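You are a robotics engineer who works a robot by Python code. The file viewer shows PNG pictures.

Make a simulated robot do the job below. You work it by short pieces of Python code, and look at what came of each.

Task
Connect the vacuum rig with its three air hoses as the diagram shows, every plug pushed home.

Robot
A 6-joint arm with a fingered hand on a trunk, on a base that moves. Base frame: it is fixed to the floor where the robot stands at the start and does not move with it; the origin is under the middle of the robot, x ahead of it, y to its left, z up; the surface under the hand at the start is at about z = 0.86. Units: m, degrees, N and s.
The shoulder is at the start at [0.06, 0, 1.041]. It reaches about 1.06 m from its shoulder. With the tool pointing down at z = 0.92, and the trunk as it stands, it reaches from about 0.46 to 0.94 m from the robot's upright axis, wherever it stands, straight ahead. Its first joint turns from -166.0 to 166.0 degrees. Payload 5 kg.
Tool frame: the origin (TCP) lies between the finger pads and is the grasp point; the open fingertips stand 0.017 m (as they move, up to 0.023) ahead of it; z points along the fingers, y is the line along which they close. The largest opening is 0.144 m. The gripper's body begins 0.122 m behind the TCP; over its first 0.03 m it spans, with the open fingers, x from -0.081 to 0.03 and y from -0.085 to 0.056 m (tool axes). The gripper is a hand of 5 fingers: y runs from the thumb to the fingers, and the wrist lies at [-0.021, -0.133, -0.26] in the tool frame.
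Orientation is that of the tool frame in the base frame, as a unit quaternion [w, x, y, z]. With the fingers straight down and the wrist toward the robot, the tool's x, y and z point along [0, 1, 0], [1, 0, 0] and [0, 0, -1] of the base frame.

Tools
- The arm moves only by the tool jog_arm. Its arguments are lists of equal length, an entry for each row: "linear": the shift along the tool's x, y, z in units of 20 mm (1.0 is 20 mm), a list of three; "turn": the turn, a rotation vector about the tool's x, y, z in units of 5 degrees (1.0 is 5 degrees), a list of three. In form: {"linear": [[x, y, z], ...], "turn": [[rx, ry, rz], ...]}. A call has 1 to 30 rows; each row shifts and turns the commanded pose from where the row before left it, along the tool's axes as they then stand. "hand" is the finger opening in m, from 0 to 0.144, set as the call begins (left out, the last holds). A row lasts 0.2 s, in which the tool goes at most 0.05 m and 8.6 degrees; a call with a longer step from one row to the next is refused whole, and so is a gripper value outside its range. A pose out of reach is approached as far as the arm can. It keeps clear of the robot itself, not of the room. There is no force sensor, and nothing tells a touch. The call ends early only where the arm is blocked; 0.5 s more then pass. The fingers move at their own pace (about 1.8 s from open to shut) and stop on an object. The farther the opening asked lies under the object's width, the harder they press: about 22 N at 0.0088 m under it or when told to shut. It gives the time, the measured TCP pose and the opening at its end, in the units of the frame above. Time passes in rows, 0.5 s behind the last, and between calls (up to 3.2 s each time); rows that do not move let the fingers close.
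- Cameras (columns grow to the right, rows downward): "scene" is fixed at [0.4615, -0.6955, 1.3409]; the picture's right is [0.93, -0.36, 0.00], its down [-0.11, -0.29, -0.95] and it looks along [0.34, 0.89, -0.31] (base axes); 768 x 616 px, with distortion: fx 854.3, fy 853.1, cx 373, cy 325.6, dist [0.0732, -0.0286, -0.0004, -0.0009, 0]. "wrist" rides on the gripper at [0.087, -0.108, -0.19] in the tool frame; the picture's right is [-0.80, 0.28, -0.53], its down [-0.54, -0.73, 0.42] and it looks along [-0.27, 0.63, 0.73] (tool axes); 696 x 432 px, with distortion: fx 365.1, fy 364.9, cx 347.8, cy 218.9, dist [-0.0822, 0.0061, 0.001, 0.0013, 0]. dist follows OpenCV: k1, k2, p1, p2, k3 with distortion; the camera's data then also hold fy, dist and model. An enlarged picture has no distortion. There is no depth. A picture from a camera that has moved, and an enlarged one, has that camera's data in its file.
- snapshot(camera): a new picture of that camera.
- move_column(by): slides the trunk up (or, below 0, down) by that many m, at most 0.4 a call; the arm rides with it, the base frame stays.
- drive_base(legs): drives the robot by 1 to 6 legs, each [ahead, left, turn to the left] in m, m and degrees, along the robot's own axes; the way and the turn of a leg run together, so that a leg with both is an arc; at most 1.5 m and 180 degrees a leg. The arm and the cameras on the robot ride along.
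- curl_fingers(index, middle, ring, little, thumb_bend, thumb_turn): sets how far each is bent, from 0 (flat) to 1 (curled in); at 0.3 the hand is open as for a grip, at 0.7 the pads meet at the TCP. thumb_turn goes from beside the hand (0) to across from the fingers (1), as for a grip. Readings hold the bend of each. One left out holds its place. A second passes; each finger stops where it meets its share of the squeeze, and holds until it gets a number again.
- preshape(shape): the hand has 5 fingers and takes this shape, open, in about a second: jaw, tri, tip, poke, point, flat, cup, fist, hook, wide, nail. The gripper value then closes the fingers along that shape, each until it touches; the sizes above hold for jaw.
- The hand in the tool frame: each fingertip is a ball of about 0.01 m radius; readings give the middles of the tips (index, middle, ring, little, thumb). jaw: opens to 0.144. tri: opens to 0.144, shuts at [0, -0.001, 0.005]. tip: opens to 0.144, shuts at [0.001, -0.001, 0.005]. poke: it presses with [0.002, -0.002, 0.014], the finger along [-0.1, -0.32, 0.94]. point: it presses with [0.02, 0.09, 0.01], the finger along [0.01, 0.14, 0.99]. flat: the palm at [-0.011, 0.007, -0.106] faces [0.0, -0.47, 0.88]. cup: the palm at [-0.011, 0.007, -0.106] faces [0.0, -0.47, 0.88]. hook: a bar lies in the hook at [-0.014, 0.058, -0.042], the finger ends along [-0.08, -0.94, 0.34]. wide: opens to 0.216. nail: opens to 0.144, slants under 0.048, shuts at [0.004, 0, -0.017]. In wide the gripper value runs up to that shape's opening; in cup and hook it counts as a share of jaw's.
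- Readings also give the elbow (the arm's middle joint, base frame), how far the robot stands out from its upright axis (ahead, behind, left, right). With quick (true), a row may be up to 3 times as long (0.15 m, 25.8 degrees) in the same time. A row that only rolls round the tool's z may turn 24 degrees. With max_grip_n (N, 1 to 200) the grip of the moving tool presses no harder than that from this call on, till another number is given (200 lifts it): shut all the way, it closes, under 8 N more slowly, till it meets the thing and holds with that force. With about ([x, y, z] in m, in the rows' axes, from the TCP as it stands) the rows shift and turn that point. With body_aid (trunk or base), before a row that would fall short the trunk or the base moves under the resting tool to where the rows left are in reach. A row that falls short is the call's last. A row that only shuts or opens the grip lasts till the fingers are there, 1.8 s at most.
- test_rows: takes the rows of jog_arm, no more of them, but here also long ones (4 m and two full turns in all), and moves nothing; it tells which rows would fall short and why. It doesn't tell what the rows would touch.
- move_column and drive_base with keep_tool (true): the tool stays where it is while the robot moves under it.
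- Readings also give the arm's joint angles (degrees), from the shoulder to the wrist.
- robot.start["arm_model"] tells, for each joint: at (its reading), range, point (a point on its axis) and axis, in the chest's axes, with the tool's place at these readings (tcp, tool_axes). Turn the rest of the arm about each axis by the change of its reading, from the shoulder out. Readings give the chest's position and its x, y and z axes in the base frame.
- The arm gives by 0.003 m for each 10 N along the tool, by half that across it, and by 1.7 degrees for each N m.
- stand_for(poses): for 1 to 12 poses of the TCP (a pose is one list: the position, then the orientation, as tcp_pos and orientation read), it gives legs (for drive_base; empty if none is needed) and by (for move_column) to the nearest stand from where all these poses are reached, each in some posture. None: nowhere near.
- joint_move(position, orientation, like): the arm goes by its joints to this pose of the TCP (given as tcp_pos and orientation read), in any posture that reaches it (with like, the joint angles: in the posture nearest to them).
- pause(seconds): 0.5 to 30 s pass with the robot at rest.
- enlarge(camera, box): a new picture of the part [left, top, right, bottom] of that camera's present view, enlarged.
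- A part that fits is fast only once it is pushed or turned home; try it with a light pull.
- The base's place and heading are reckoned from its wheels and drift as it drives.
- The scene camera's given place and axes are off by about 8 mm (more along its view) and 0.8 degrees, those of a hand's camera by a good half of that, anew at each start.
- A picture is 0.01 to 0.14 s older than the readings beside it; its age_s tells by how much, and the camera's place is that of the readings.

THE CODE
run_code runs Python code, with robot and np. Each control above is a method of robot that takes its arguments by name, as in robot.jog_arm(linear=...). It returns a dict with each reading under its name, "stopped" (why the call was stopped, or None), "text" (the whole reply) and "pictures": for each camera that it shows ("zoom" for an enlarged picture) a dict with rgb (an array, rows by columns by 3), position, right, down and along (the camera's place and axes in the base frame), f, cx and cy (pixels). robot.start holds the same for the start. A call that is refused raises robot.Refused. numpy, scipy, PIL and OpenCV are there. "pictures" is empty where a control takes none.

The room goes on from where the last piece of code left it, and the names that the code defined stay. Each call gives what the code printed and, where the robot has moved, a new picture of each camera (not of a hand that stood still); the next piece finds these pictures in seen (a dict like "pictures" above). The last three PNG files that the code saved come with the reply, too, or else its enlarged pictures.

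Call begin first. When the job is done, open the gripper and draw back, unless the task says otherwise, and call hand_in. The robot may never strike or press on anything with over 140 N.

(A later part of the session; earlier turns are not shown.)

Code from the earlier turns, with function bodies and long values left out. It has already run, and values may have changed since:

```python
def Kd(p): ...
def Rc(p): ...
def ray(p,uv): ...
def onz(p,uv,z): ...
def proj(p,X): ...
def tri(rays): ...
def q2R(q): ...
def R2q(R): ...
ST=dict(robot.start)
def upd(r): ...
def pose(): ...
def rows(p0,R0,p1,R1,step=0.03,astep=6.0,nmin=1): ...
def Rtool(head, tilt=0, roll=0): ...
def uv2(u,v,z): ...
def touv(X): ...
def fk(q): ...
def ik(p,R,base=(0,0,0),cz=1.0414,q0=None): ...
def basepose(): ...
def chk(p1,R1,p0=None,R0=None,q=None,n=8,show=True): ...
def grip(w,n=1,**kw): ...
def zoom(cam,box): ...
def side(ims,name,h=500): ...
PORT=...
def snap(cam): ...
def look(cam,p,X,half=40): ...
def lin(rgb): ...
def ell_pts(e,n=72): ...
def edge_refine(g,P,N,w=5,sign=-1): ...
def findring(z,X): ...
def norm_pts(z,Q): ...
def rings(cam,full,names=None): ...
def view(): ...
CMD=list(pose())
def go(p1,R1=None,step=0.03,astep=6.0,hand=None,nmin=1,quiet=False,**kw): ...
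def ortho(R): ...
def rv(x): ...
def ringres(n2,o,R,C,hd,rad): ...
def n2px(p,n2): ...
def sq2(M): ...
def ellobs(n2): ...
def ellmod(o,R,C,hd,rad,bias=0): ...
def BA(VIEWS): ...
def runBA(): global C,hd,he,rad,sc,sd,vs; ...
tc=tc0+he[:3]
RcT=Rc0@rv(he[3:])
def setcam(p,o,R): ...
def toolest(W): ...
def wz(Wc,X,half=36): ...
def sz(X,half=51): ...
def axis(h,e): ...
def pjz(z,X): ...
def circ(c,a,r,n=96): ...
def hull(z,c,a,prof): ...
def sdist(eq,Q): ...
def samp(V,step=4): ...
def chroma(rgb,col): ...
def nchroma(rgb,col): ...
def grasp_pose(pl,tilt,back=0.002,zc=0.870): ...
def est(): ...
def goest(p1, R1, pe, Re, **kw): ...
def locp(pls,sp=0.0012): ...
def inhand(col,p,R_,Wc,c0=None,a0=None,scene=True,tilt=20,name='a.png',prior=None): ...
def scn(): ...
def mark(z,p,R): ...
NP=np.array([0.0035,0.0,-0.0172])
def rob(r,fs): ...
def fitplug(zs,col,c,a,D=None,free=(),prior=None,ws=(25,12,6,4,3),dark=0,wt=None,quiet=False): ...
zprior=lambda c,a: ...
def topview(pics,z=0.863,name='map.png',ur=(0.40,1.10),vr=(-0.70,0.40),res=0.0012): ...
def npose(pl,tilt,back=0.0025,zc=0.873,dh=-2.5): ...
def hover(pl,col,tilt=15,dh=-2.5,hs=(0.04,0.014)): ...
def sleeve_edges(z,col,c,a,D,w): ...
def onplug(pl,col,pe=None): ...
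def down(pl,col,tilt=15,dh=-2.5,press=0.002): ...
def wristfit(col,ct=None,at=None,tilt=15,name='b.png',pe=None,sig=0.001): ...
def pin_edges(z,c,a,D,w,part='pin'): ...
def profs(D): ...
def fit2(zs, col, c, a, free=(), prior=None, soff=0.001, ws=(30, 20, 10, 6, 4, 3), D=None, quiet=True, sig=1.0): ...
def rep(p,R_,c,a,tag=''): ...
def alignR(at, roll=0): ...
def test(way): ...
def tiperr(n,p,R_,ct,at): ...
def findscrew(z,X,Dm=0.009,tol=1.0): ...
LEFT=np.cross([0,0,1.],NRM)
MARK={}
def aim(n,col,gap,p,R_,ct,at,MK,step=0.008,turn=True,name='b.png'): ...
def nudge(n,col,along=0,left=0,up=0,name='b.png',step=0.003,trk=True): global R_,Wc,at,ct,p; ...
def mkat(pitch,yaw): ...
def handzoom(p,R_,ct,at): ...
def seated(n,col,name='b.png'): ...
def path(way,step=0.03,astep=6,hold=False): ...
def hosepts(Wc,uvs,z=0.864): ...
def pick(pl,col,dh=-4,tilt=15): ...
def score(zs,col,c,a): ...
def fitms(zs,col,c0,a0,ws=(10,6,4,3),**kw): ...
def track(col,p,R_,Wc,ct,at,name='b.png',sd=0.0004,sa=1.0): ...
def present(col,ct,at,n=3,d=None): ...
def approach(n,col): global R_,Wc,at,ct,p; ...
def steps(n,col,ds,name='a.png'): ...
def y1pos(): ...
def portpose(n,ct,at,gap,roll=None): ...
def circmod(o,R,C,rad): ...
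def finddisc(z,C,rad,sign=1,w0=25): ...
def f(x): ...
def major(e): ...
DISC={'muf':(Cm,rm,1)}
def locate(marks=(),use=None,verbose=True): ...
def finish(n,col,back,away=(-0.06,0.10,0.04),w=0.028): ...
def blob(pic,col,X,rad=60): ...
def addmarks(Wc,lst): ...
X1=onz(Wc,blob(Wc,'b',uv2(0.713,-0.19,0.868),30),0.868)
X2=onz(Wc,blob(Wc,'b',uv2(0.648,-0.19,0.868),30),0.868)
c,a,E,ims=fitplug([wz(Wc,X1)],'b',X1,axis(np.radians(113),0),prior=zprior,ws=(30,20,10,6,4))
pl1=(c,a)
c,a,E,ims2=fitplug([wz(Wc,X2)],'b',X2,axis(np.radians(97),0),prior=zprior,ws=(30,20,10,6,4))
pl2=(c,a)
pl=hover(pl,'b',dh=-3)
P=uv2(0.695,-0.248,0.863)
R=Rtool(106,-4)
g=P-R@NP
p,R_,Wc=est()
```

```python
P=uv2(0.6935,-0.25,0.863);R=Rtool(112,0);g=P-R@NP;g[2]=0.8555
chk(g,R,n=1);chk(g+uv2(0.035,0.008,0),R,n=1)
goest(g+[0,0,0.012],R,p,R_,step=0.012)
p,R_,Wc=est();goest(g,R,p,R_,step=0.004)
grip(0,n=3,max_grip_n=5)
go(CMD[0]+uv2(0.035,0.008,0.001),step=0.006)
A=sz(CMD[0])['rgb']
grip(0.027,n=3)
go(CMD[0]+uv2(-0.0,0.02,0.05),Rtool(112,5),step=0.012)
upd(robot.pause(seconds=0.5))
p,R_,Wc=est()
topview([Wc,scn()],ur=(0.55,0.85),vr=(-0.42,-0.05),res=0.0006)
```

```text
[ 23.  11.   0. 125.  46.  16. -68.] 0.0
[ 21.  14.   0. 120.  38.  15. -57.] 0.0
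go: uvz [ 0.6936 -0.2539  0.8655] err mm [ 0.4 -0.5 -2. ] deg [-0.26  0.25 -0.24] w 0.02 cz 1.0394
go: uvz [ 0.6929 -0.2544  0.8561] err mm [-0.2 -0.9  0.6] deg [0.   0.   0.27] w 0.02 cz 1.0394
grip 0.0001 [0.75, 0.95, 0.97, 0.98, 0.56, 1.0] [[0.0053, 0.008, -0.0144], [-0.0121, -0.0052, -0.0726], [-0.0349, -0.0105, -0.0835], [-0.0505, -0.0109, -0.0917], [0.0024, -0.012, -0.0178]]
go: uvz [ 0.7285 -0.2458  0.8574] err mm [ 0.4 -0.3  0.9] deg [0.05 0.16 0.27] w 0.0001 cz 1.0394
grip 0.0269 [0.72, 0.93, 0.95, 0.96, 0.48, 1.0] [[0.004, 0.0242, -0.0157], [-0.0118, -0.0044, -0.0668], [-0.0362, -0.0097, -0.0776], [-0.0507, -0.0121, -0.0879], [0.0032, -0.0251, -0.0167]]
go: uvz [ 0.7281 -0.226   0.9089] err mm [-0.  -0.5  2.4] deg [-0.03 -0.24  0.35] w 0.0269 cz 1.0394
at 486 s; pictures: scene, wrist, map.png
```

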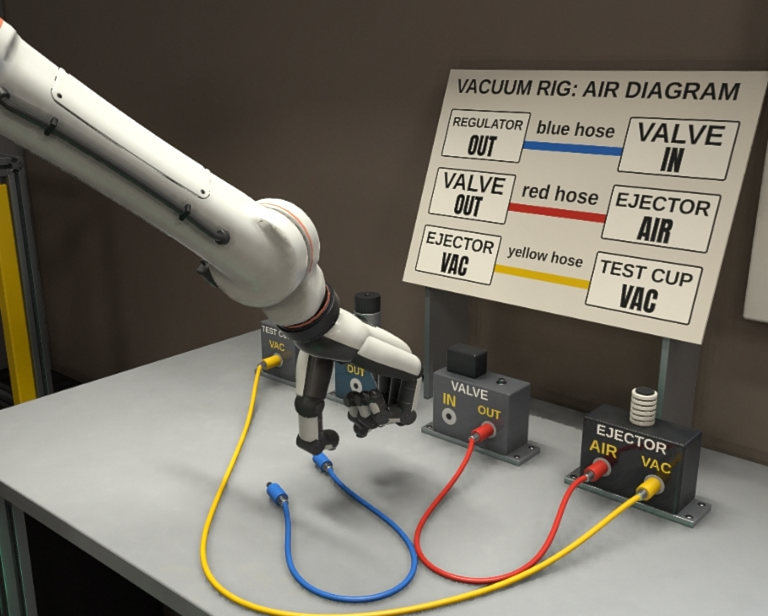

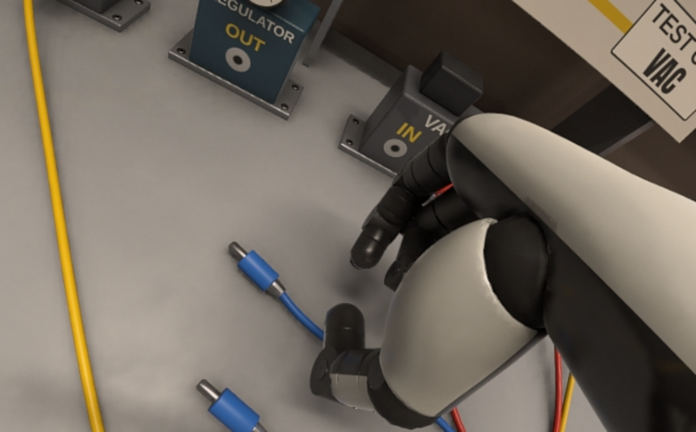

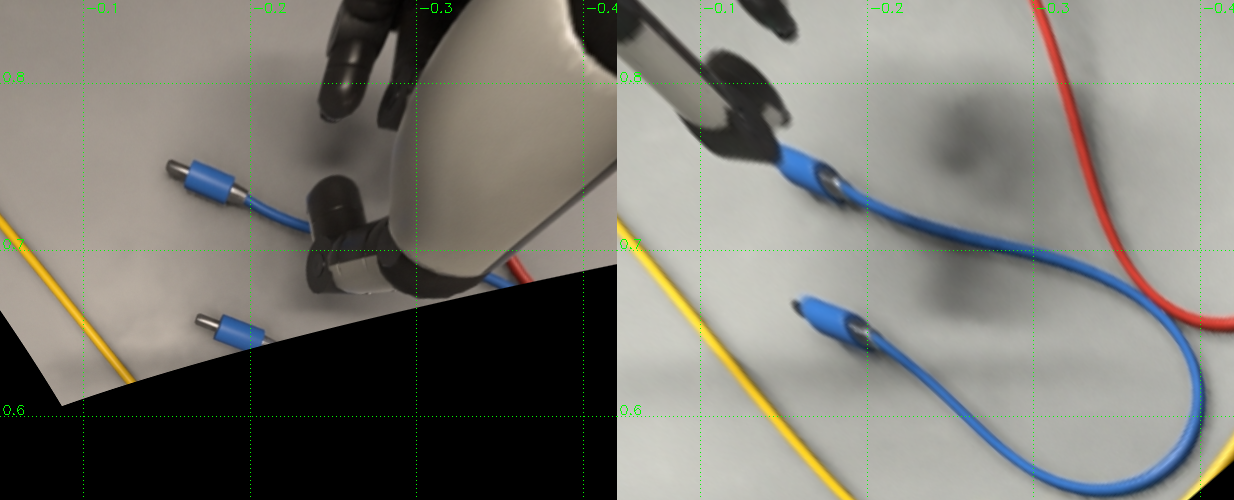

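```python
X1=onz(Wc,blob(Wc,'b',uv2(0.738,-0.175,0.868),30),0.868)
c,a,E,ims=fitplug([wz(Wc,X1)],'b',X1,axis(np.radians(95),0),prior=zprior,ws=(30,20,10,6,4));pl=(c,a)
side(ims,'a.png',400)
g,R=npose(pl,15,dh=-3);chk(g+[0,0,0.04],R,n=3);chk(g,R,n=1)
b,cz=basepose();q=np.array(ST['joint angles'])
for dz in (-0.1,-0.05,0,0.05,0.1,0.15):
    print(dz,[ik(g+[0,0,h],R,b,cz+dz,q)[0].round(0) for h in (0,0.04)])
```

```text
plug uvz [ 0.7376 -0.1749  0.8692] head 95.0 elev -0.1 {} n [133] medres 0.41
[ 19.   9.   0. 120.  33.  21. -43.] 0.0
[ 17.   8.   0. 122.  31.  16. -30.] 0.0
[ 14.   7.   0. 124.  25.  12. -12.] 0.0
[ 14.  12.   0. 126.  55.   7. -40.] 0.0
-0.1 [array([ 14.,   2.,   0., 121.,  10.,  21.,  -2.]), array([ 14.,  -1.,   0., 118.,   5.,  28.,   0.])]
-0.05 [array([ 14.,   6.,   0., 124.,  21.,  13.,  -9.]), array([ 14.,   3.,   0., 122.,  12.,  20.,  -3.])]
0 [array([ 14.,  12.,   0., 126.,  55.,   7., -40.]), array([ 14.,   7.,   0., 124.,  25.,  12., -12.])]
0.05 [array([  14.,   18.,    0.,  127.,  128.,    7., -114.]), array([ 14.,  13.,   0., 126.,  69.,   6., -54.])]
0.1 [array([ 14.,  25.,   0., 126., -21., -14.,  45.]), array([  14.,   20.,    0.,  127.,  136.,    8., -123.])]
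0.15 [array([ 14.,  33.,   0., 125., -11., -20.,  39.]), array([ 14.,  27.,   0., 126., -18., -15.,  43.])]
at 486 s; pictures: a.png
```

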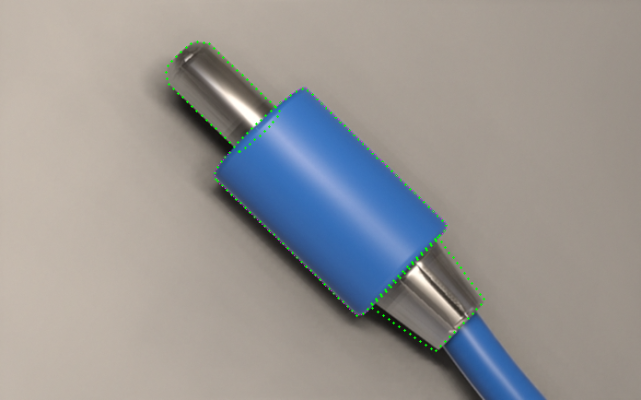

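```python
go(CMD[0]+[0,0,0.03],step=0.015)
r=upd(robot.move_column(by=-0.08,keep_tool=True));print(r['text'][:700])
CMD[:]=list(pose())
g,R=npose(pl,15,dh=-3)
if path([(g+[0,0,0.06],R)],step=0.015,astep=4):
    pl=hover(pl,'b',dh=-3)
print(ST['joint angles'])
```

```text
go: uvz [ 0.7284 -0.2247  0.9383] err mm [0.3 0.8 1.8] deg [-0.03 -0.24  0.35] w 0.0269 cz 1.0394
t: 488.8
tcp_pos: [0.7499, 0.1431, 0.9388]
orientation: [-0.035, 0.556, 0.83, 0.026]
gripper_width: 0.0269
shape: nail
bend: [0.72, 0.93, 0.95, 0.96, 0.48, 1.0]
fingertips: [[0.004, 0.0242, -0.0157], [-0.0118, -0.0044, -0.0668], [-0.0362, -0.0097, -0.0776], [-0.0507, -0.0121, -0.0879], [0.0032, -0.0251, -0.0167]]
joint angles: [21.1, 1.8, 0.0, 109.9, 13.1, 40.8, -40.0]
elbow: [0.2455, 0.0051, 1.3092]
trunk travel left (down, up): [-0.368, 0.222]
robot x, y, heading: [0.142, -0.0288, 27.7]
stands out: [0.699, 0.319, 0.319, 0.319]
chest position: [0.1456, -0.027, 0.9583]
chest axes: [[0.8861, 0.4635, -0.0008], [-0.4635, 0.8861, 0.0], [0.0007, 0.0004, 1.0]]
  ik [ 14.  -1.   0. 118.   4.  28.   1.] 0.0
go: uvz [ 0.7356 -0.1764  0.9143] err mm [-1.  -0.4 -1.2] deg [-0.02  0.06  0.11] w 0.0269 cz 0.9583
plug uvz [ 0.7356 -0.1749  0.8686] head 94.9 elev -0.3 {} n [97] medres 0.19
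  off [ 0.2 -0.7 38.6]
plug uvz [ 0.7373 -0.1746  0.8689] head 95.3 elev 0.1 {} n [113] medres 0.37
  off [-0.1 -0.3 15.1]
[14.1, 2.3, 0.0, 121.3, 10.6, 20.7, -2.3]
at 493 s; pictures: scene, wrist, a.png
```

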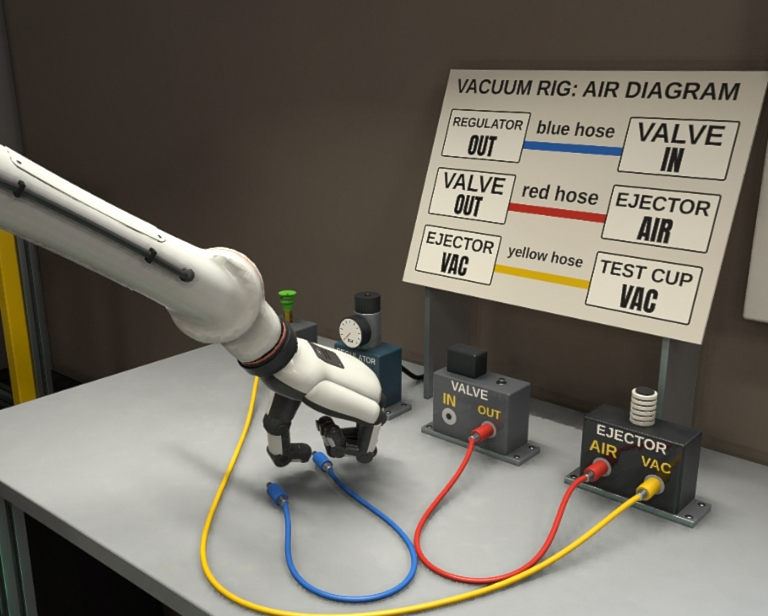

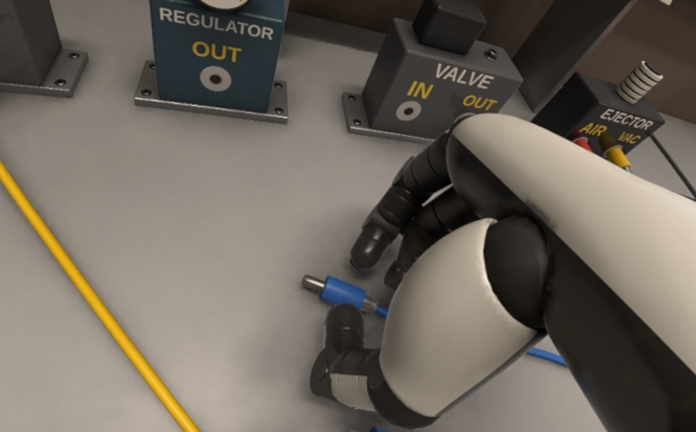

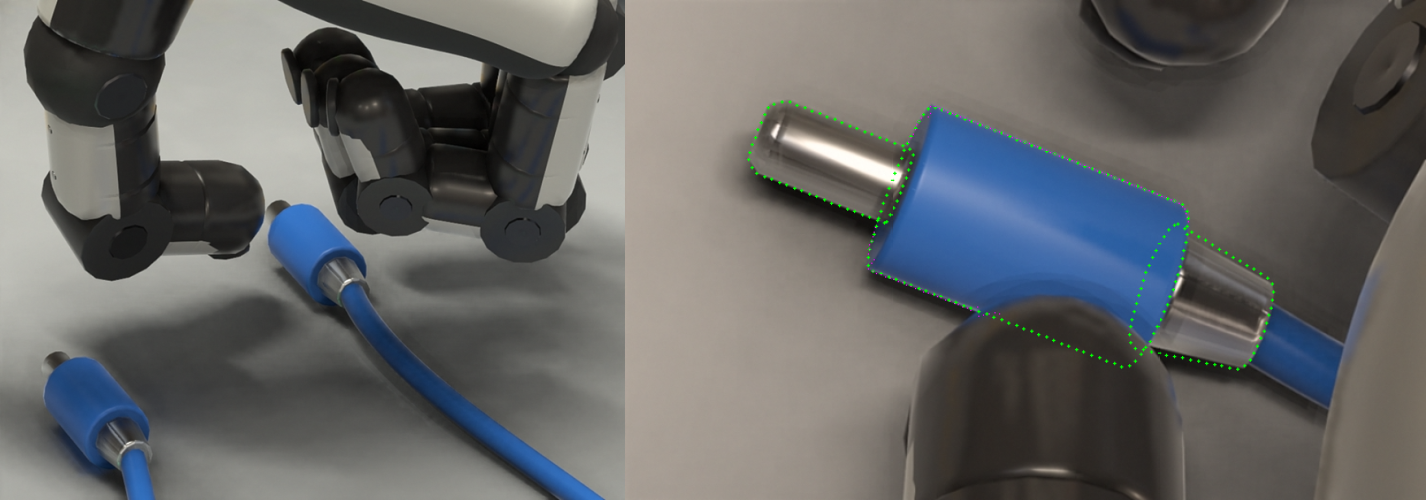

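```python
ct,at=pick(pl,'b',dh=-3)
```

```text
plug uvz [ 0.7373 -0.1746  0.8689] head 95.3 elev 0.1 {} n [114] medres 0.37
plug uvz [ 0.7364 -0.1743  0.8696] head 94.9 elev -0.2 {} n [157] medres 0.39
  off [1.1 0.4 1.9]
plug uvz [ 0.7371 -0.1738  0.8693] head 94.9 elev -0.4 {} n [158] medres 0.30
  off [ 0.8 -1.  -1.3] plug in tool [  6.5  -0.3 -13.8] [0.004, 0.0242, -0.0157] [0.0039, -0.024, -0.0182]
grip 0.0127 [0.74, 0.93, 0.95, 0.96, 0.5, 1.0] [[0.0039, 0.0151, -0.0163], [-0.0114, -0.0052, -0.0681], [-0.0359, -0.0104, -0.0786], [-0.0512, -0.0107, -0.0874], [0.0031, -0.0185, -0.0187]]
go: uvz [ 0.7351 -0.1762  0.8704] err mm [-0.3 -0.8 -1.1] deg [ 0.16 -0.13  0.32] w 0.0107 cz 0.9583
grip 0.0103 [0.74, 1.0, 1.0, 1.0, 0.51, 1.0] [[0.0047, 0.0139, -0.0158], [-0.0119, -0.0039, -0.0829], [-0.0359, -0.0061, -0.0928], [-0.0532, -0.0086, -0.0999], [0.0031, -0.0175, -0.0182]]
  fit {} n [(111, 75)] med 0.45 soff [0. 0. 0.]
picked in tool [  6.66  -1.81 -12.41] pitch 13.5 yaw -3.5 tip [32.72 -3.46 -6.15]
at 498 s; pictures: scene, wrist, a.png, b.png
```

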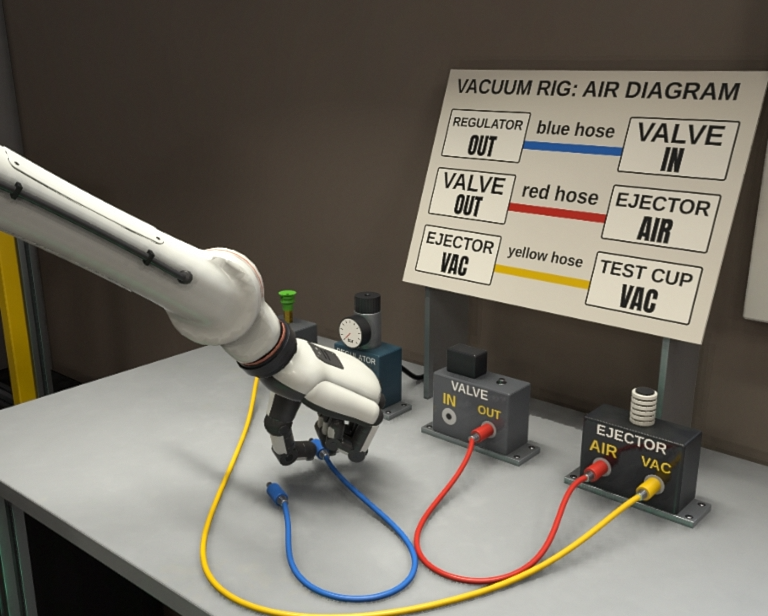

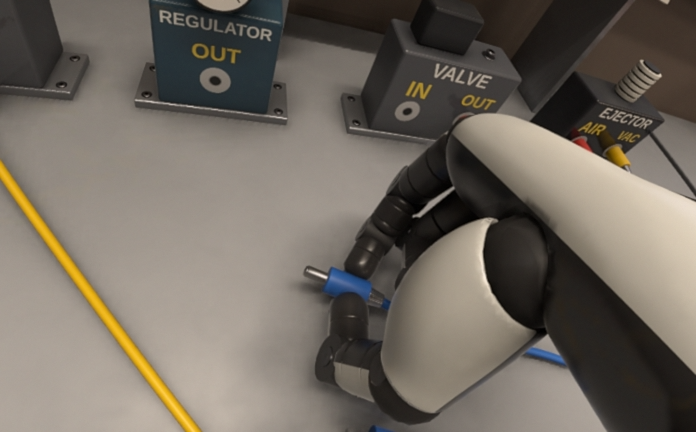

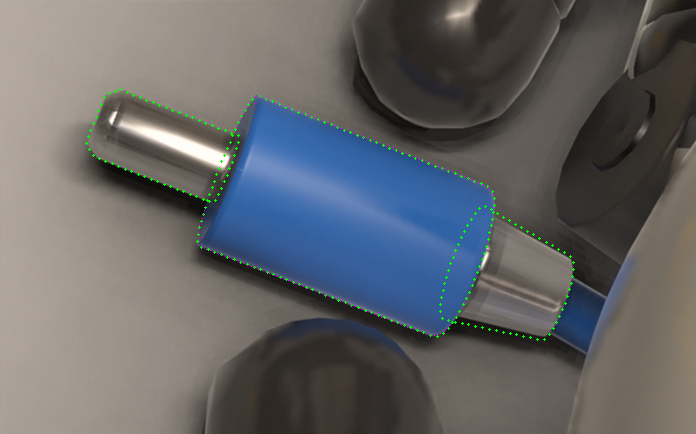

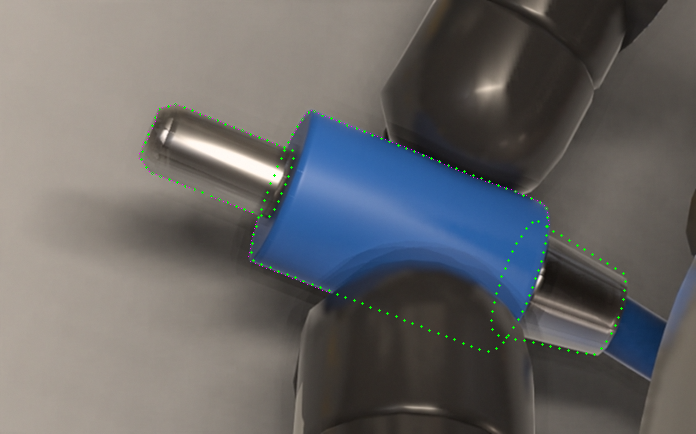

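```python
ok=path([(uv2(0.74,-0.18,0.905),Rtool(92,12)),(uv2(0.76,-0.21,0.915),Rtool(30,12))],step=0.01,astep=4,hold=True)
if ok:
    r=upd(robot.move_column(by=0.08,keep_tool=True));CMD[:]=list(pose());print(ST['gripper_width'],ST['joint angles'],touv(CMD[0]))
    chk(uv2(0.76,-0.23,0.91),Rtool(-22,12),n=3)
```

```text
ik [ 13.   0.   0. 117.  -3.  27.   7.] 0.0
  ik [ -2.  12.   0. 101. -63.  73.  93.] 0.0
go: uvz [ 0.7411 -0.1825  0.9058] err mm [ 1.1 -2.5  0.8] deg [ 0.42 -0.28  0.11] w 0.0097 cz 0.9583
go: uvz [ 0.7594 -0.2116  0.9146] err mm [-0.6 -1.6 -0.4] deg [ 0.03 -0.37 -0.02] w 0.0092 cz 0.9583
0.0094 [-1.7, 17.6, 0.0, 107.2, -65.0, 62.9, 105.4] [ 0.7604 -0.2117  0.9132]
[ -3.  24.   0.  98. -65.  79. 110.] 0.0
[ -2.  31.   0.  88. -65.  94. 114.] 0.0
[ -1.  38.   0.  77. -66. 110. 116.] 0.0
at 505 s; pictures: scene, wrist
```

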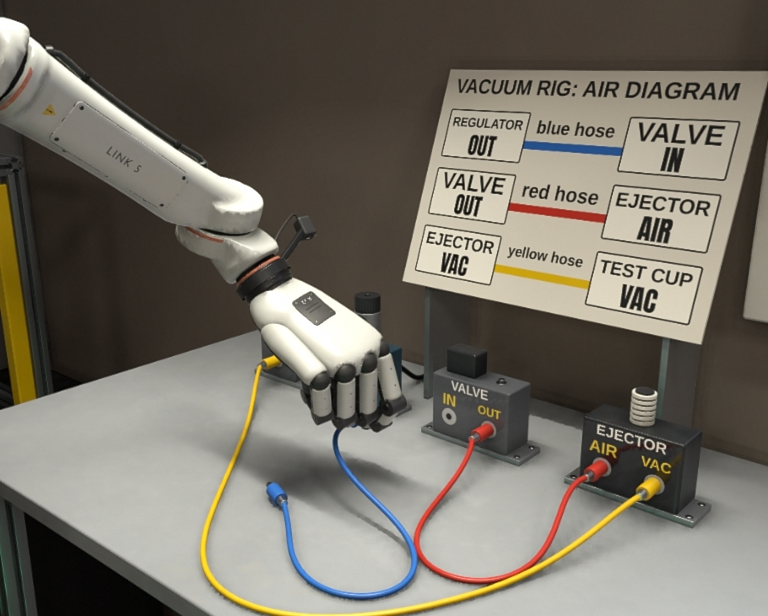

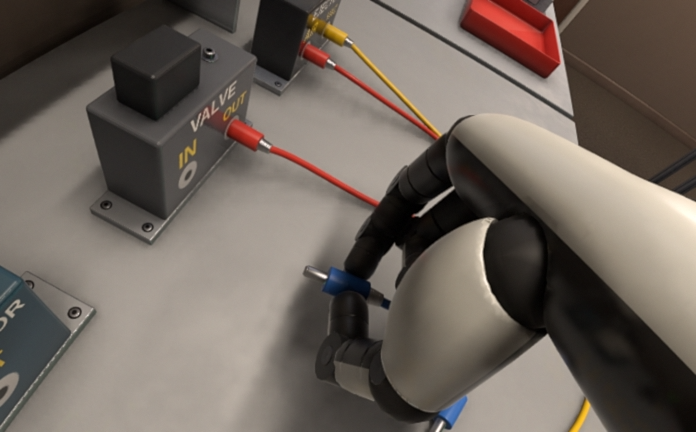

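```python
if path([(uv2(0.755,-0.215,0.91),Rtool(-26,12))],step=0.01,astep=4,hold=True):
    ct,at=present('b',ct,at,3)
```

```text
ik [ -2.  39.   0.  75. -66. 113. 118.] 0.0
go: uvz [ 0.755  -0.2156  0.9131] err mm [-0.  -0.6  3.1] deg [ 0.04  0.09 -0.26] w 0.0088 cz 1.0405
 in tool [  6.51  -1.55 -11.25] pitch 13.3 yaw -3.8 tip [32.58 -3.34 -5.08]
 in tool [  6.69  -1.85 -11.75] pitch 13.4 yaw -3.8 tip [32.75 -3.63 -5.54]
 in tool [  6.75  -1.96 -11.93] pitch 13.3 yaw -3.8 tip [32.82 -3.75 -5.75]
MEAN in tool [  6.65  -1.79 -11.64] pitch 13.3 yaw -3.8 tip [32.71 -3.57 -5.46]
[0.005, 0.0138, -0.0161] [0.0031, -0.0182, -0.0173]
at 512 s; pictures: scene, wrist, a.png
```

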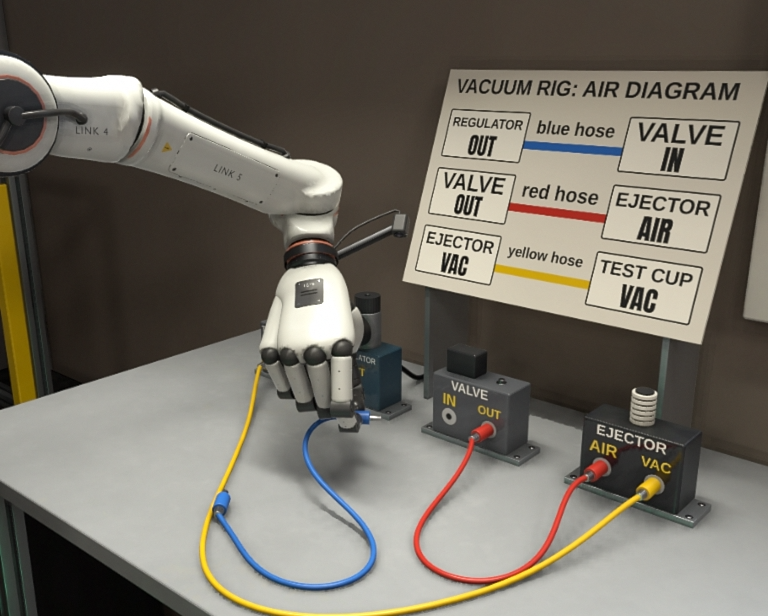

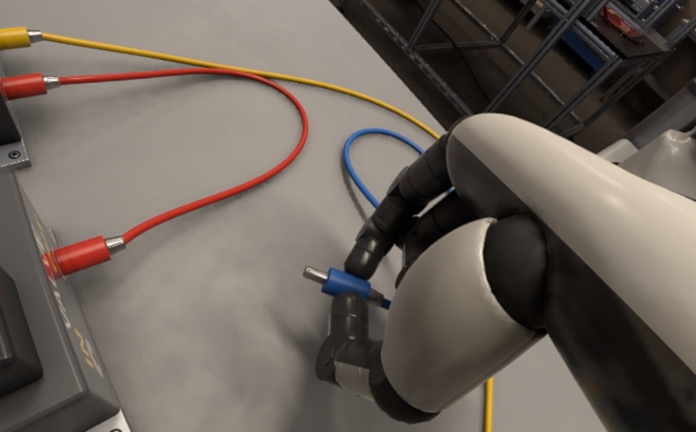

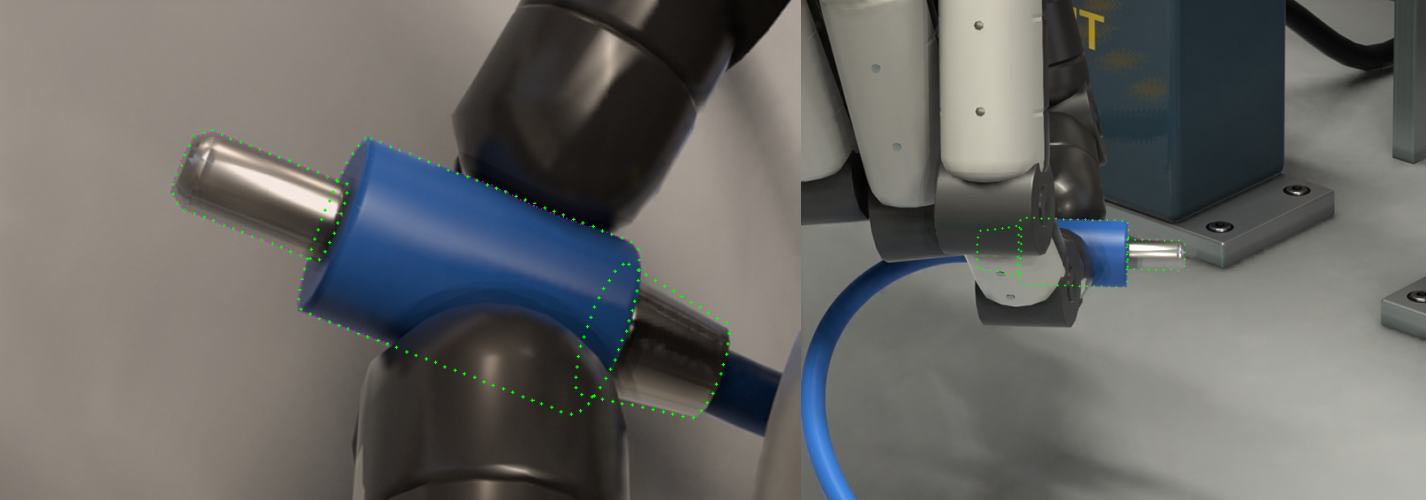

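```python
for roll in (0,-5,-10,-15):
    a_,b_=portpose('vin',ct,at,-0.016,roll=roll)
    print(roll,'tcp',touv(a_),'cam',touv(a_+b_@tc),'wrist',touv(a_+b_@np.array([-0.021,-0.133,-0.26])))
    for nm,X in (('idx tip',[0.005,0.0138,-0.016]),('idx DIP',[0.004,0.04,-0.028]),('idx PIP',[0.004,0.068,-0.04]),('th IP',[0.0,-0.05,-0.018])):
        print('    ',nm,((touv(a_+b_@np.array(X))-touv(PORT['vout']))*1000).round(0))
print(DISC)
```

```text
0 tcp [ 0.8792 -0.2484  0.8835] cam [ 0.9254 -0.1446  1.0887] wrist [ 0.8079 -0.1103  1.1316]
     idx tip [-14.  45.   4.]
     idx DIP [-20.  19.  15.]
     idx PIP [-24.  -9.  27.]
     th IP [-15. 109.   5.]
-5 tcp [ 0.8792 -0.2495  0.8837] cam [ 0.9254 -0.1282  1.0791] wrist [ 0.8079 -0.0903  1.1188]
     idx tip [-14.  45.   5.]
     idx DIP [-20.  20.  19.]
     idx PIP [-24.  -7.  33.]
     th IP [-15. 109.   0.]
-10 tcp [ 0.8792 -0.2506  0.8839] cam [ 0.9254 -0.1127  1.068 ] wrist [ 0.8079 -0.0715  1.1043]
     idx tip [-14.  45.   6.]
     idx DIP [-20.  22.  22.]
     idx PIP [-24.  -3.  38.]
     th IP [-15. 109.  -4.]
-15 tcp [ 0.8792 -0.2517  0.8843] cam [ 0.9254 -0.0983  1.0557] wrist [ 0.8079 -0.0541  1.0882]
     idx tip [-14.  46.   8.]
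     idx DIP [-20.  24.  25.]
     idx PIP [-24.   0.  44.]
     th IP [-15. 108.  -8.]
{'muf': (array([1.0395, 0.0016, 0.9873]), np.float64(0.010130718062895267), 1)}
at 512 s; pictures: none, as the robot has not moved
```

```python
ROLL=-8;MK=['vaLf','vaLb','ejLf','ejLb']
a_,b_=portpose('vin',ct,at,0.07)
if path([(uv2(0.765,-0.23,0.91),Rtool(20,12)),(a_,b_)],step=0.01,astep=4,hold=True):
    upd(robot.pause(seconds=0.5))
    p,R_,Wc=locate(MK);ct,at=track('b',p,R_,Wc,ct,at);tiperr('vin',p,R_,ct,at)
    p,R_,Wc,ct,at=aim('vin','b',0.042,p,R_,ct,at,MK)
```

```text
ik [ -1.  22.   0. 101. -65.  71. 108.] 0.0
  ik [ -2.  28.   0. 101. -76.  69. 115.] 0.0
go: uvz [ 0.7661 -0.229   0.9101] err mm [1.1 1.  0.1] deg [-0.07  0.14 -0.21] w 0.0088 cz 1.0404
go: uvz [ 0.7916 -0.2478  0.8834] err mm [-1.6  2.3 -0.4] deg [ 0.21  0.1  -0.1 ] w 0.0087 cz 1.0405
locate ['vin', 'vaLf', 'vaLb', 'ejLf'] uvz [ 0.7917 -0.2486  0.8836] corr [-0.3 -0.5 -0.8] res 1.1 vs cmd [-1.5  1.5 -0.3]
track in tool [  6.8   -2.09 -11.47] pitch 13.0 yaw -3.7 tip [32.9  -3.82 -5.44]
tip rel port: along -71.2 left 1.56 up -0.28 mm; yaw -0.2 pitch 0.3
locate ['vin', 'vaLf', 'vaLb'] uvz [ 0.8219 -0.2519  0.8849] corr [-0.4 -0.5  0.7] res 1.6 vs cmd [ 1.  -1.5  0.9]
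track in tool [  6.8   -2.15 -11.49] pitch 12.8 yaw -3.7 tip [32.93 -3.89 -5.57]
tip rel port: along -41.0 left -1.44 up 1.14 mm; yaw 0.1 pitch 0.4
at 518 s; pictures: scene, wrist, b.png
```

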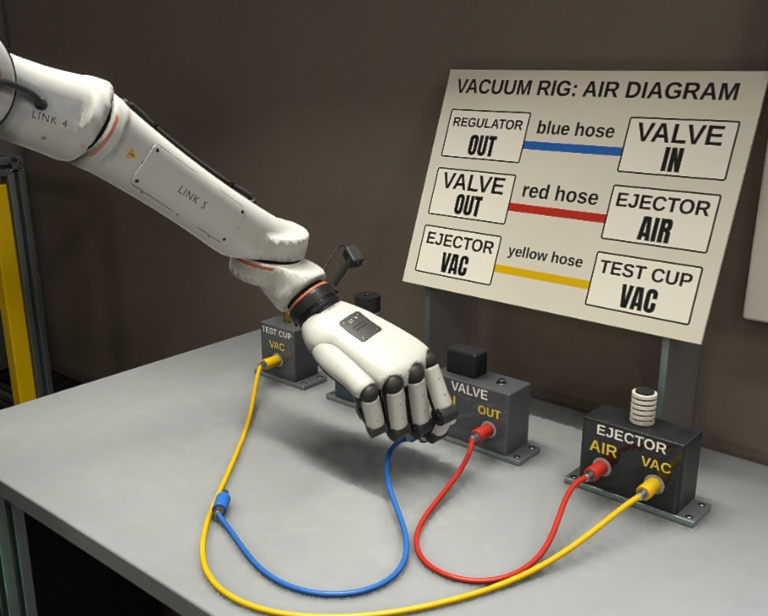

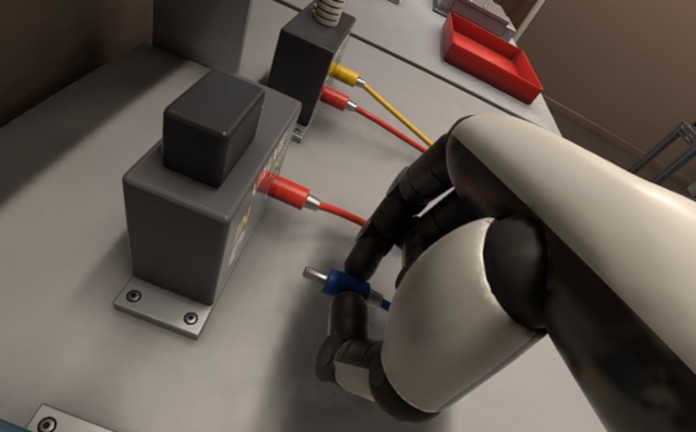

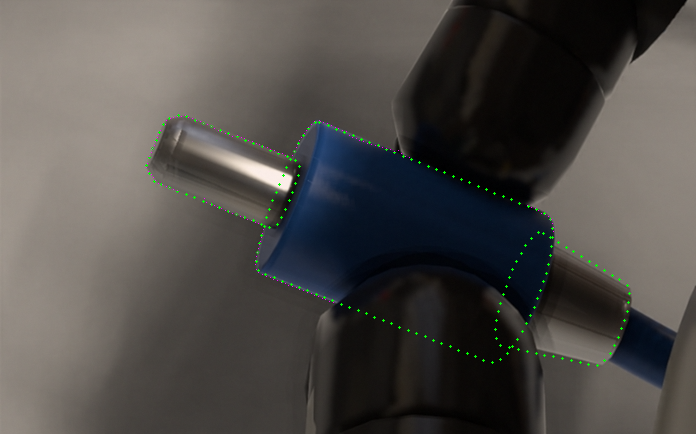

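```python
for k,X in MARK.items(): print(k,touv(X),proj(Wc,X)[0].round(0))
a_,b_=portpose('vin',ct,at,0.0)
W2=setcam(dict(Wc),a_+b_@tc,b_@RcT)
for k,X in MARK.items(): print(k,proj(W2,X)[0].round(0))
print(proj(W2,DISC['muf'][0]))
side([sz(PORT['vin']+LEFT*-0.03)['rgb'],sz(uv2(0.9,-0.1,1.05))['rgb']],'a.png',500)
```

```text
ejLf [ 0.9016 -0.4196  0.8688] [297. 130.]
ejLb [ 0.9356 -0.4196  0.8688] [264. 116.]
ejRf [ 0.9015 -0.5536  0.8688] [328.  77.]
ejRb [ 0.9355 -0.5536  0.8688] [303.  65.]
vaLf [ 0.9019 -0.2098  0.8686] [191. 318.]
vaLb [ 0.9359 -0.2099  0.8686] [133. 296.]
vaRf [ 0.9018 -0.3438  0.8686] [270. 177.]
vaRb [ 0.9358 -0.3439  0.8686] [231. 160.]
cuLf [0.9023 0.1203 0.8683] [  56317. -104033.]
cuLb [0.9363 0.1203 0.8683] [ 39173. -56837.]
reLf [ 0.9021 -0.0348  0.8684] [-74. 835.]
reLb [ 0.9361 -0.0349  0.8684] [-247.  858.]
reRf [ 0.902  -0.139   0.8684] [119. 453.]
reRb [ 0.936  -0.1391  0.8684] [ 47. 426.]
ejLf [336. 146.]
ejLb [304. 131.]
ejRf [358.  89.]
ejRb [333.  78.]
vaLf [260. 341.]
vaLb [204. 320.]
vaRf [317. 194.]
vaRb [278. 178.]
cuLf [  91930. -241641.]
cuLb [  56286. -109999.]
reLf [ 81. 836.]
reLb [-42. 829.]
reRf [208. 480.]
reRb [135. 455.]
[[379.7097   0.4678]]
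at 518 s; pictures: a.png
```

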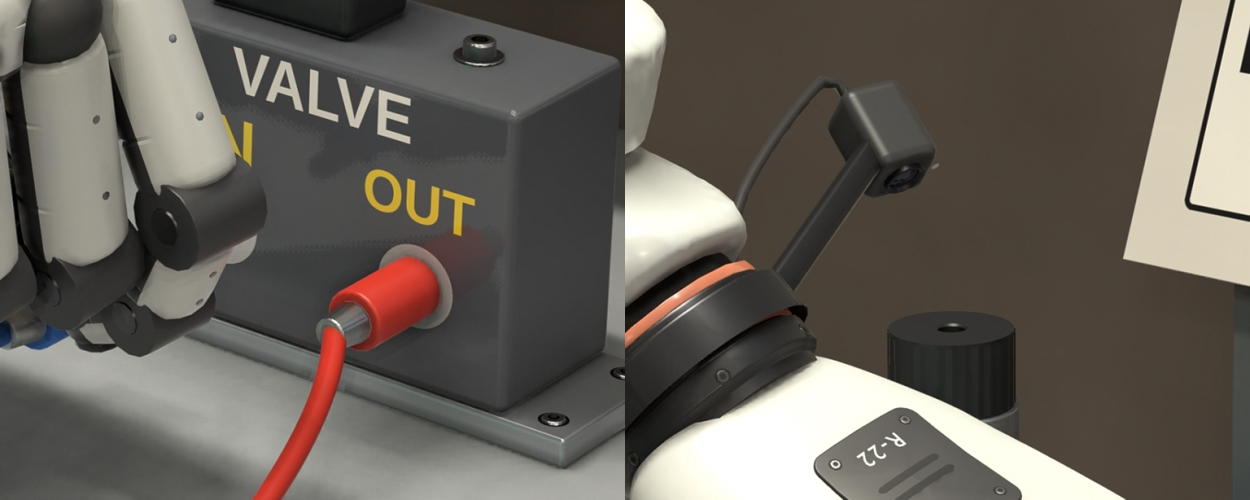

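```python
MK=['vaLf','vaLb','ejLf']
e=approach('vin','b')
side([handzoom(p,R_,ct,at),sz(PORT['vin']+LEFT*-0.03)['rgb']],'a.png',500)
```

```text
locate ['vaLf', 'vaLb'] uvz [ 0.8438 -0.249   0.8847] corr [-0.  -1.4  0.9] res 1.6 vs cmd [0.9 1.5 0.7]
track in tool [  6.72  -2.28 -11.53] pitch 12.5 yaw -3.6 tip [32.89 -3.96 -5.74]
tip rel port: along -19.2 left 1.69 up 0.94 mm; yaw 0.1 pitch 0.4
tip rel port: along -19.2 left 1.69 up 0.94 mm; yaw 0.1 pitch 0.4
locate ['vaLf', 'vaLb'] uvz [ 0.853  -0.2498  0.8853] corr [ 0.4 -1.5 -0. ] res 1.4 vs cmd [-0.1  1.8  1.9]
tip rel port: along -9.9 left 0.81 up 1.48 mm; yaw 0.0 pitch 0.4
locate ['vaLf', 'vaLb'] uvz [ 0.8584 -0.2503  0.8841] corr [-0.7 -0.5  0.4] res 1.0 vs cmd [0.3 2.  1.7]
tip rel port: along -4.6 left 0.42 up 0.24 mm; yaw 0.0 pitch 0.4
locate ['vaLf', 'vaLb'] uvz [ 0.861  -0.2505  0.8826] corr [-1.4 -0.6  0.1] res 1.5 vs cmd [0.4 2.1 0.4]
tip rel port: along -1.9 left 0.20 up -1.23 mm; yaw 0.0 pitch 0.4
at 524 s; pictures: scene, wrist, b.png, a.png
```

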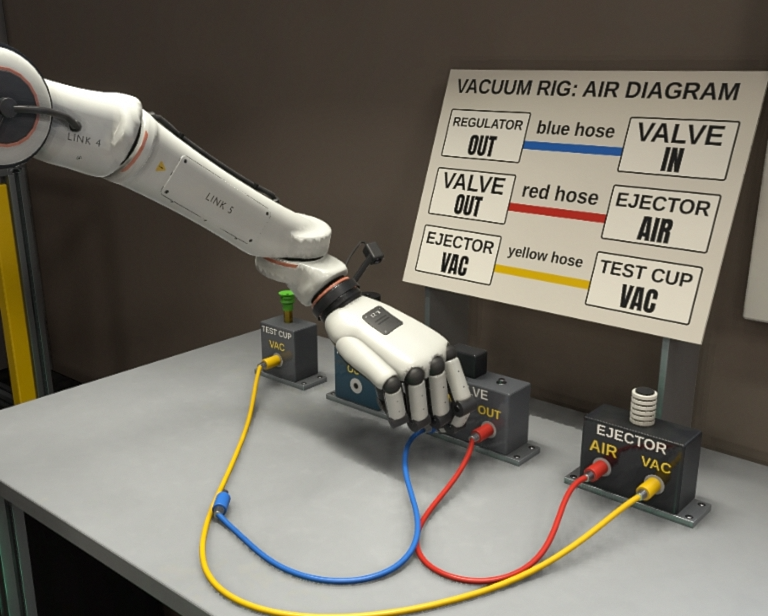

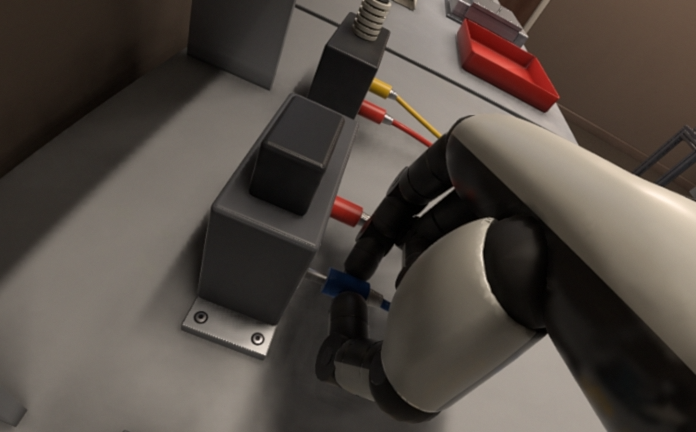

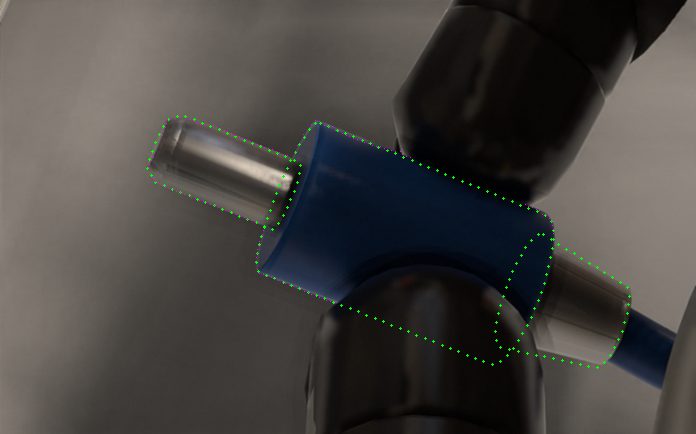

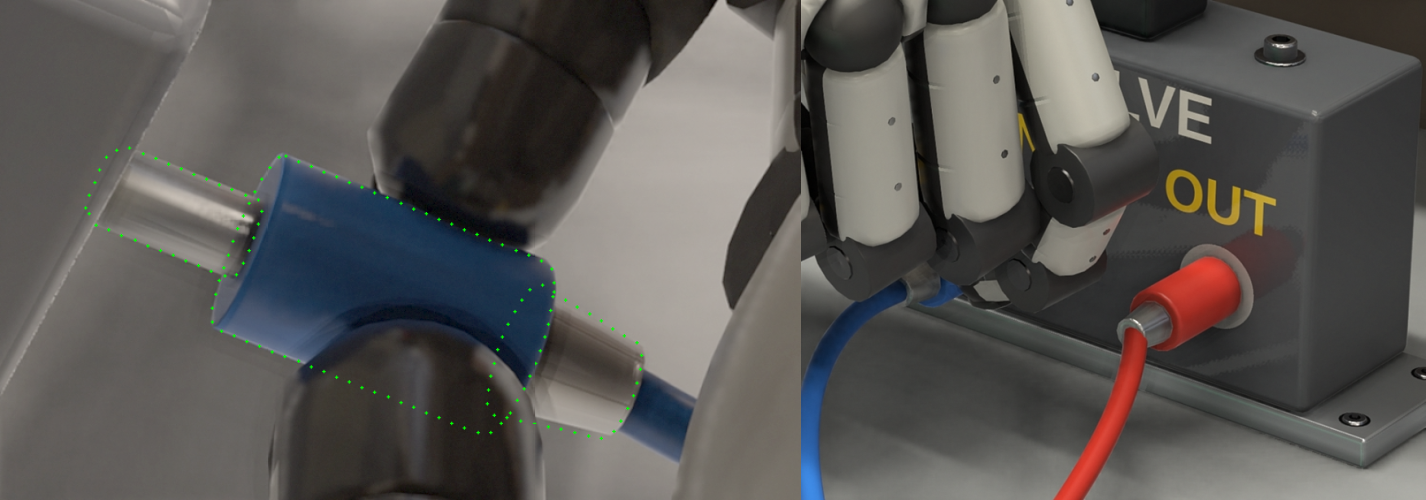

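```python
steps('vin','b',[(0,0,0.8),(0.5,0,0),3,3])
```

```text
locate ['vaLf', 'vaLb'] uvz [ 0.8612 -0.2509  0.8837] corr [-0.7 -0.3  0.1] res 0.8 vs cmd [0.6 1.7 0.8]
tip rel port: along -1.7 left -0.22 up -0.10 mm; yaw 0.0 pitch 0.4
      0.0087 [0.0045, 0.013, -0.0156] [0.0023, -0.0187, -0.0179]
locate ['vaLf', 'vaLb'] uvz [ 0.8612 -0.2509  0.8837] corr [-0.7 -0.3  0. ] res 0.8 vs cmd [0.1 1.7 0.7]
tip rel port: along -1.7 left -0.20 up -0.14 mm; yaw 0.1 pitch 0.4
      0.0087 [0.0045, 0.013, -0.0156] [0.0023, -0.0187, -0.0179]
locate ['vaLf', 'vaLb'] uvz [ 0.8642 -0.2514  0.8834] corr [-0.9 -0.   0.2] res 1.0 vs cmd [0.  1.1 0.4]
tip rel port: along 1.2 left -0.76 up -0.45 mm; yaw 0.0 pitch 0.4
      0.0087 [0.0045, 0.013, -0.0156] [0.0023, -0.0187, -0.0179]
locate ['vaLf', 'vaLb'] uvz [ 0.8666 -0.251   0.8844] corr [-0.4 -0.8 -0. ] res 1.2 vs cmd [-0.5  1.6  1.4]
tip rel port: along 3.6 left -0.30 up 0.58 mm; yaw 0.0 pitch 0.5
      0.009 [0.0045, 0.013, -0.0156] [0.0028, -0.0163, -0.0184]
at 528 s; pictures: scene, wrist, a.png
```

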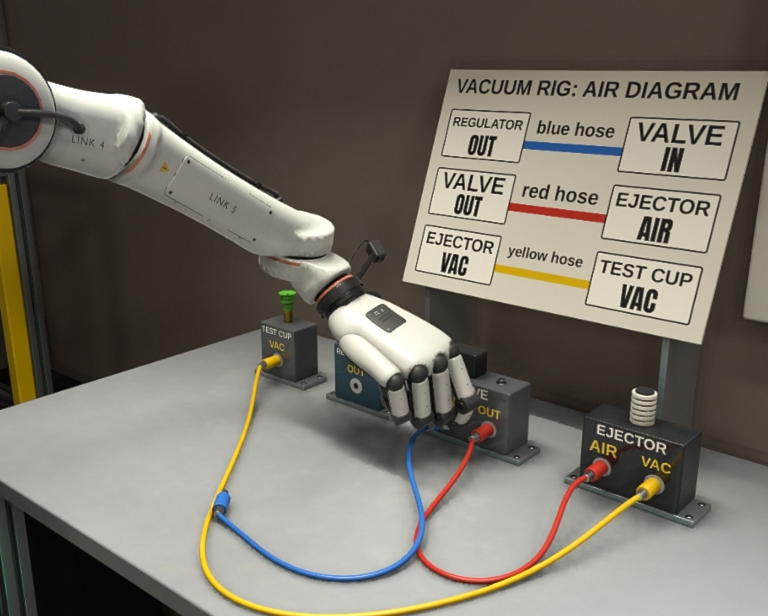

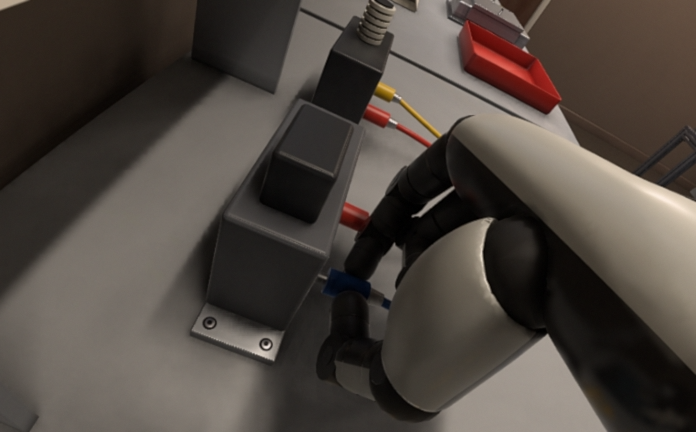

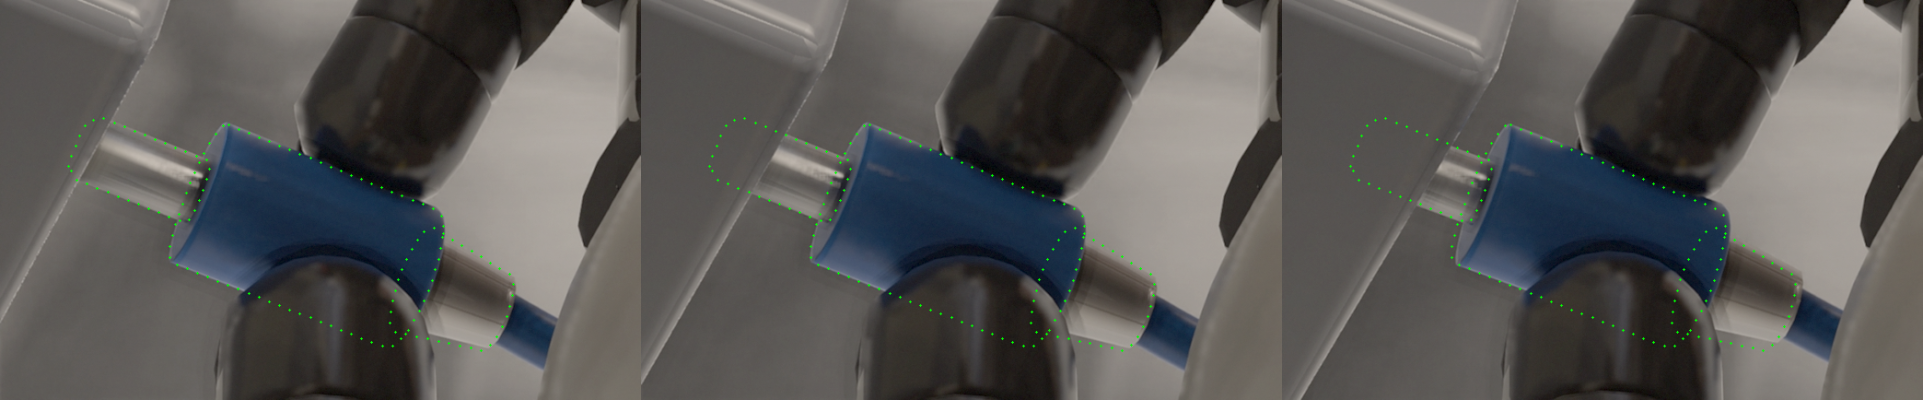

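```python
steps('vin','b',[3,3,2])
side([sz(PORT['vin']+LEFT*-0.03)['rgb']],'b.png',500)
```

```text
locate ['vaLf', 'vaLb'] uvz [ 0.8682 -0.2516  0.8843] corr [-0.1 -1.3  0.6] res 1.5 vs cmd [-2.   0.9  1.3]
tip rel port: along 5.2 left -1.00 up 0.52 mm; yaw -0.0 pitch 0.5
      0.0075 [0.0061, 0.0136, -0.0155] [0.0021, -0.016, -0.0181]
locate ['vaLf', 'vaLb'] uvz [ 0.8708 -0.2521  0.8837] corr [-1.  -1.   0.8] res 1.7 vs cmd [-2.4  0.5  0.7]
tip rel port: along 7.8 left -1.42 up -0.15 mm; yaw 0.0 pitch 0.4
      0.008 [0.0061, 0.0136, -0.0155] [0.0035, -0.0158, -0.018]
locate ['vaLf', 'vaLb'] uvz [ 0.8716 -0.2518  0.8843] corr [-1.1 -0.9  0.4] res 1.7 vs cmd [-3.6  0.8  1.4]
tip rel port: along 8.6 left -1.15 up 0.57 mm; yaw 0.0 pitch 0.5
      0.0081 [0.005, 0.0127, -0.0161] [0.0024, -0.0162, -0.0181]
at 531 s; pictures: scene, wrist, a.png, b.png
```

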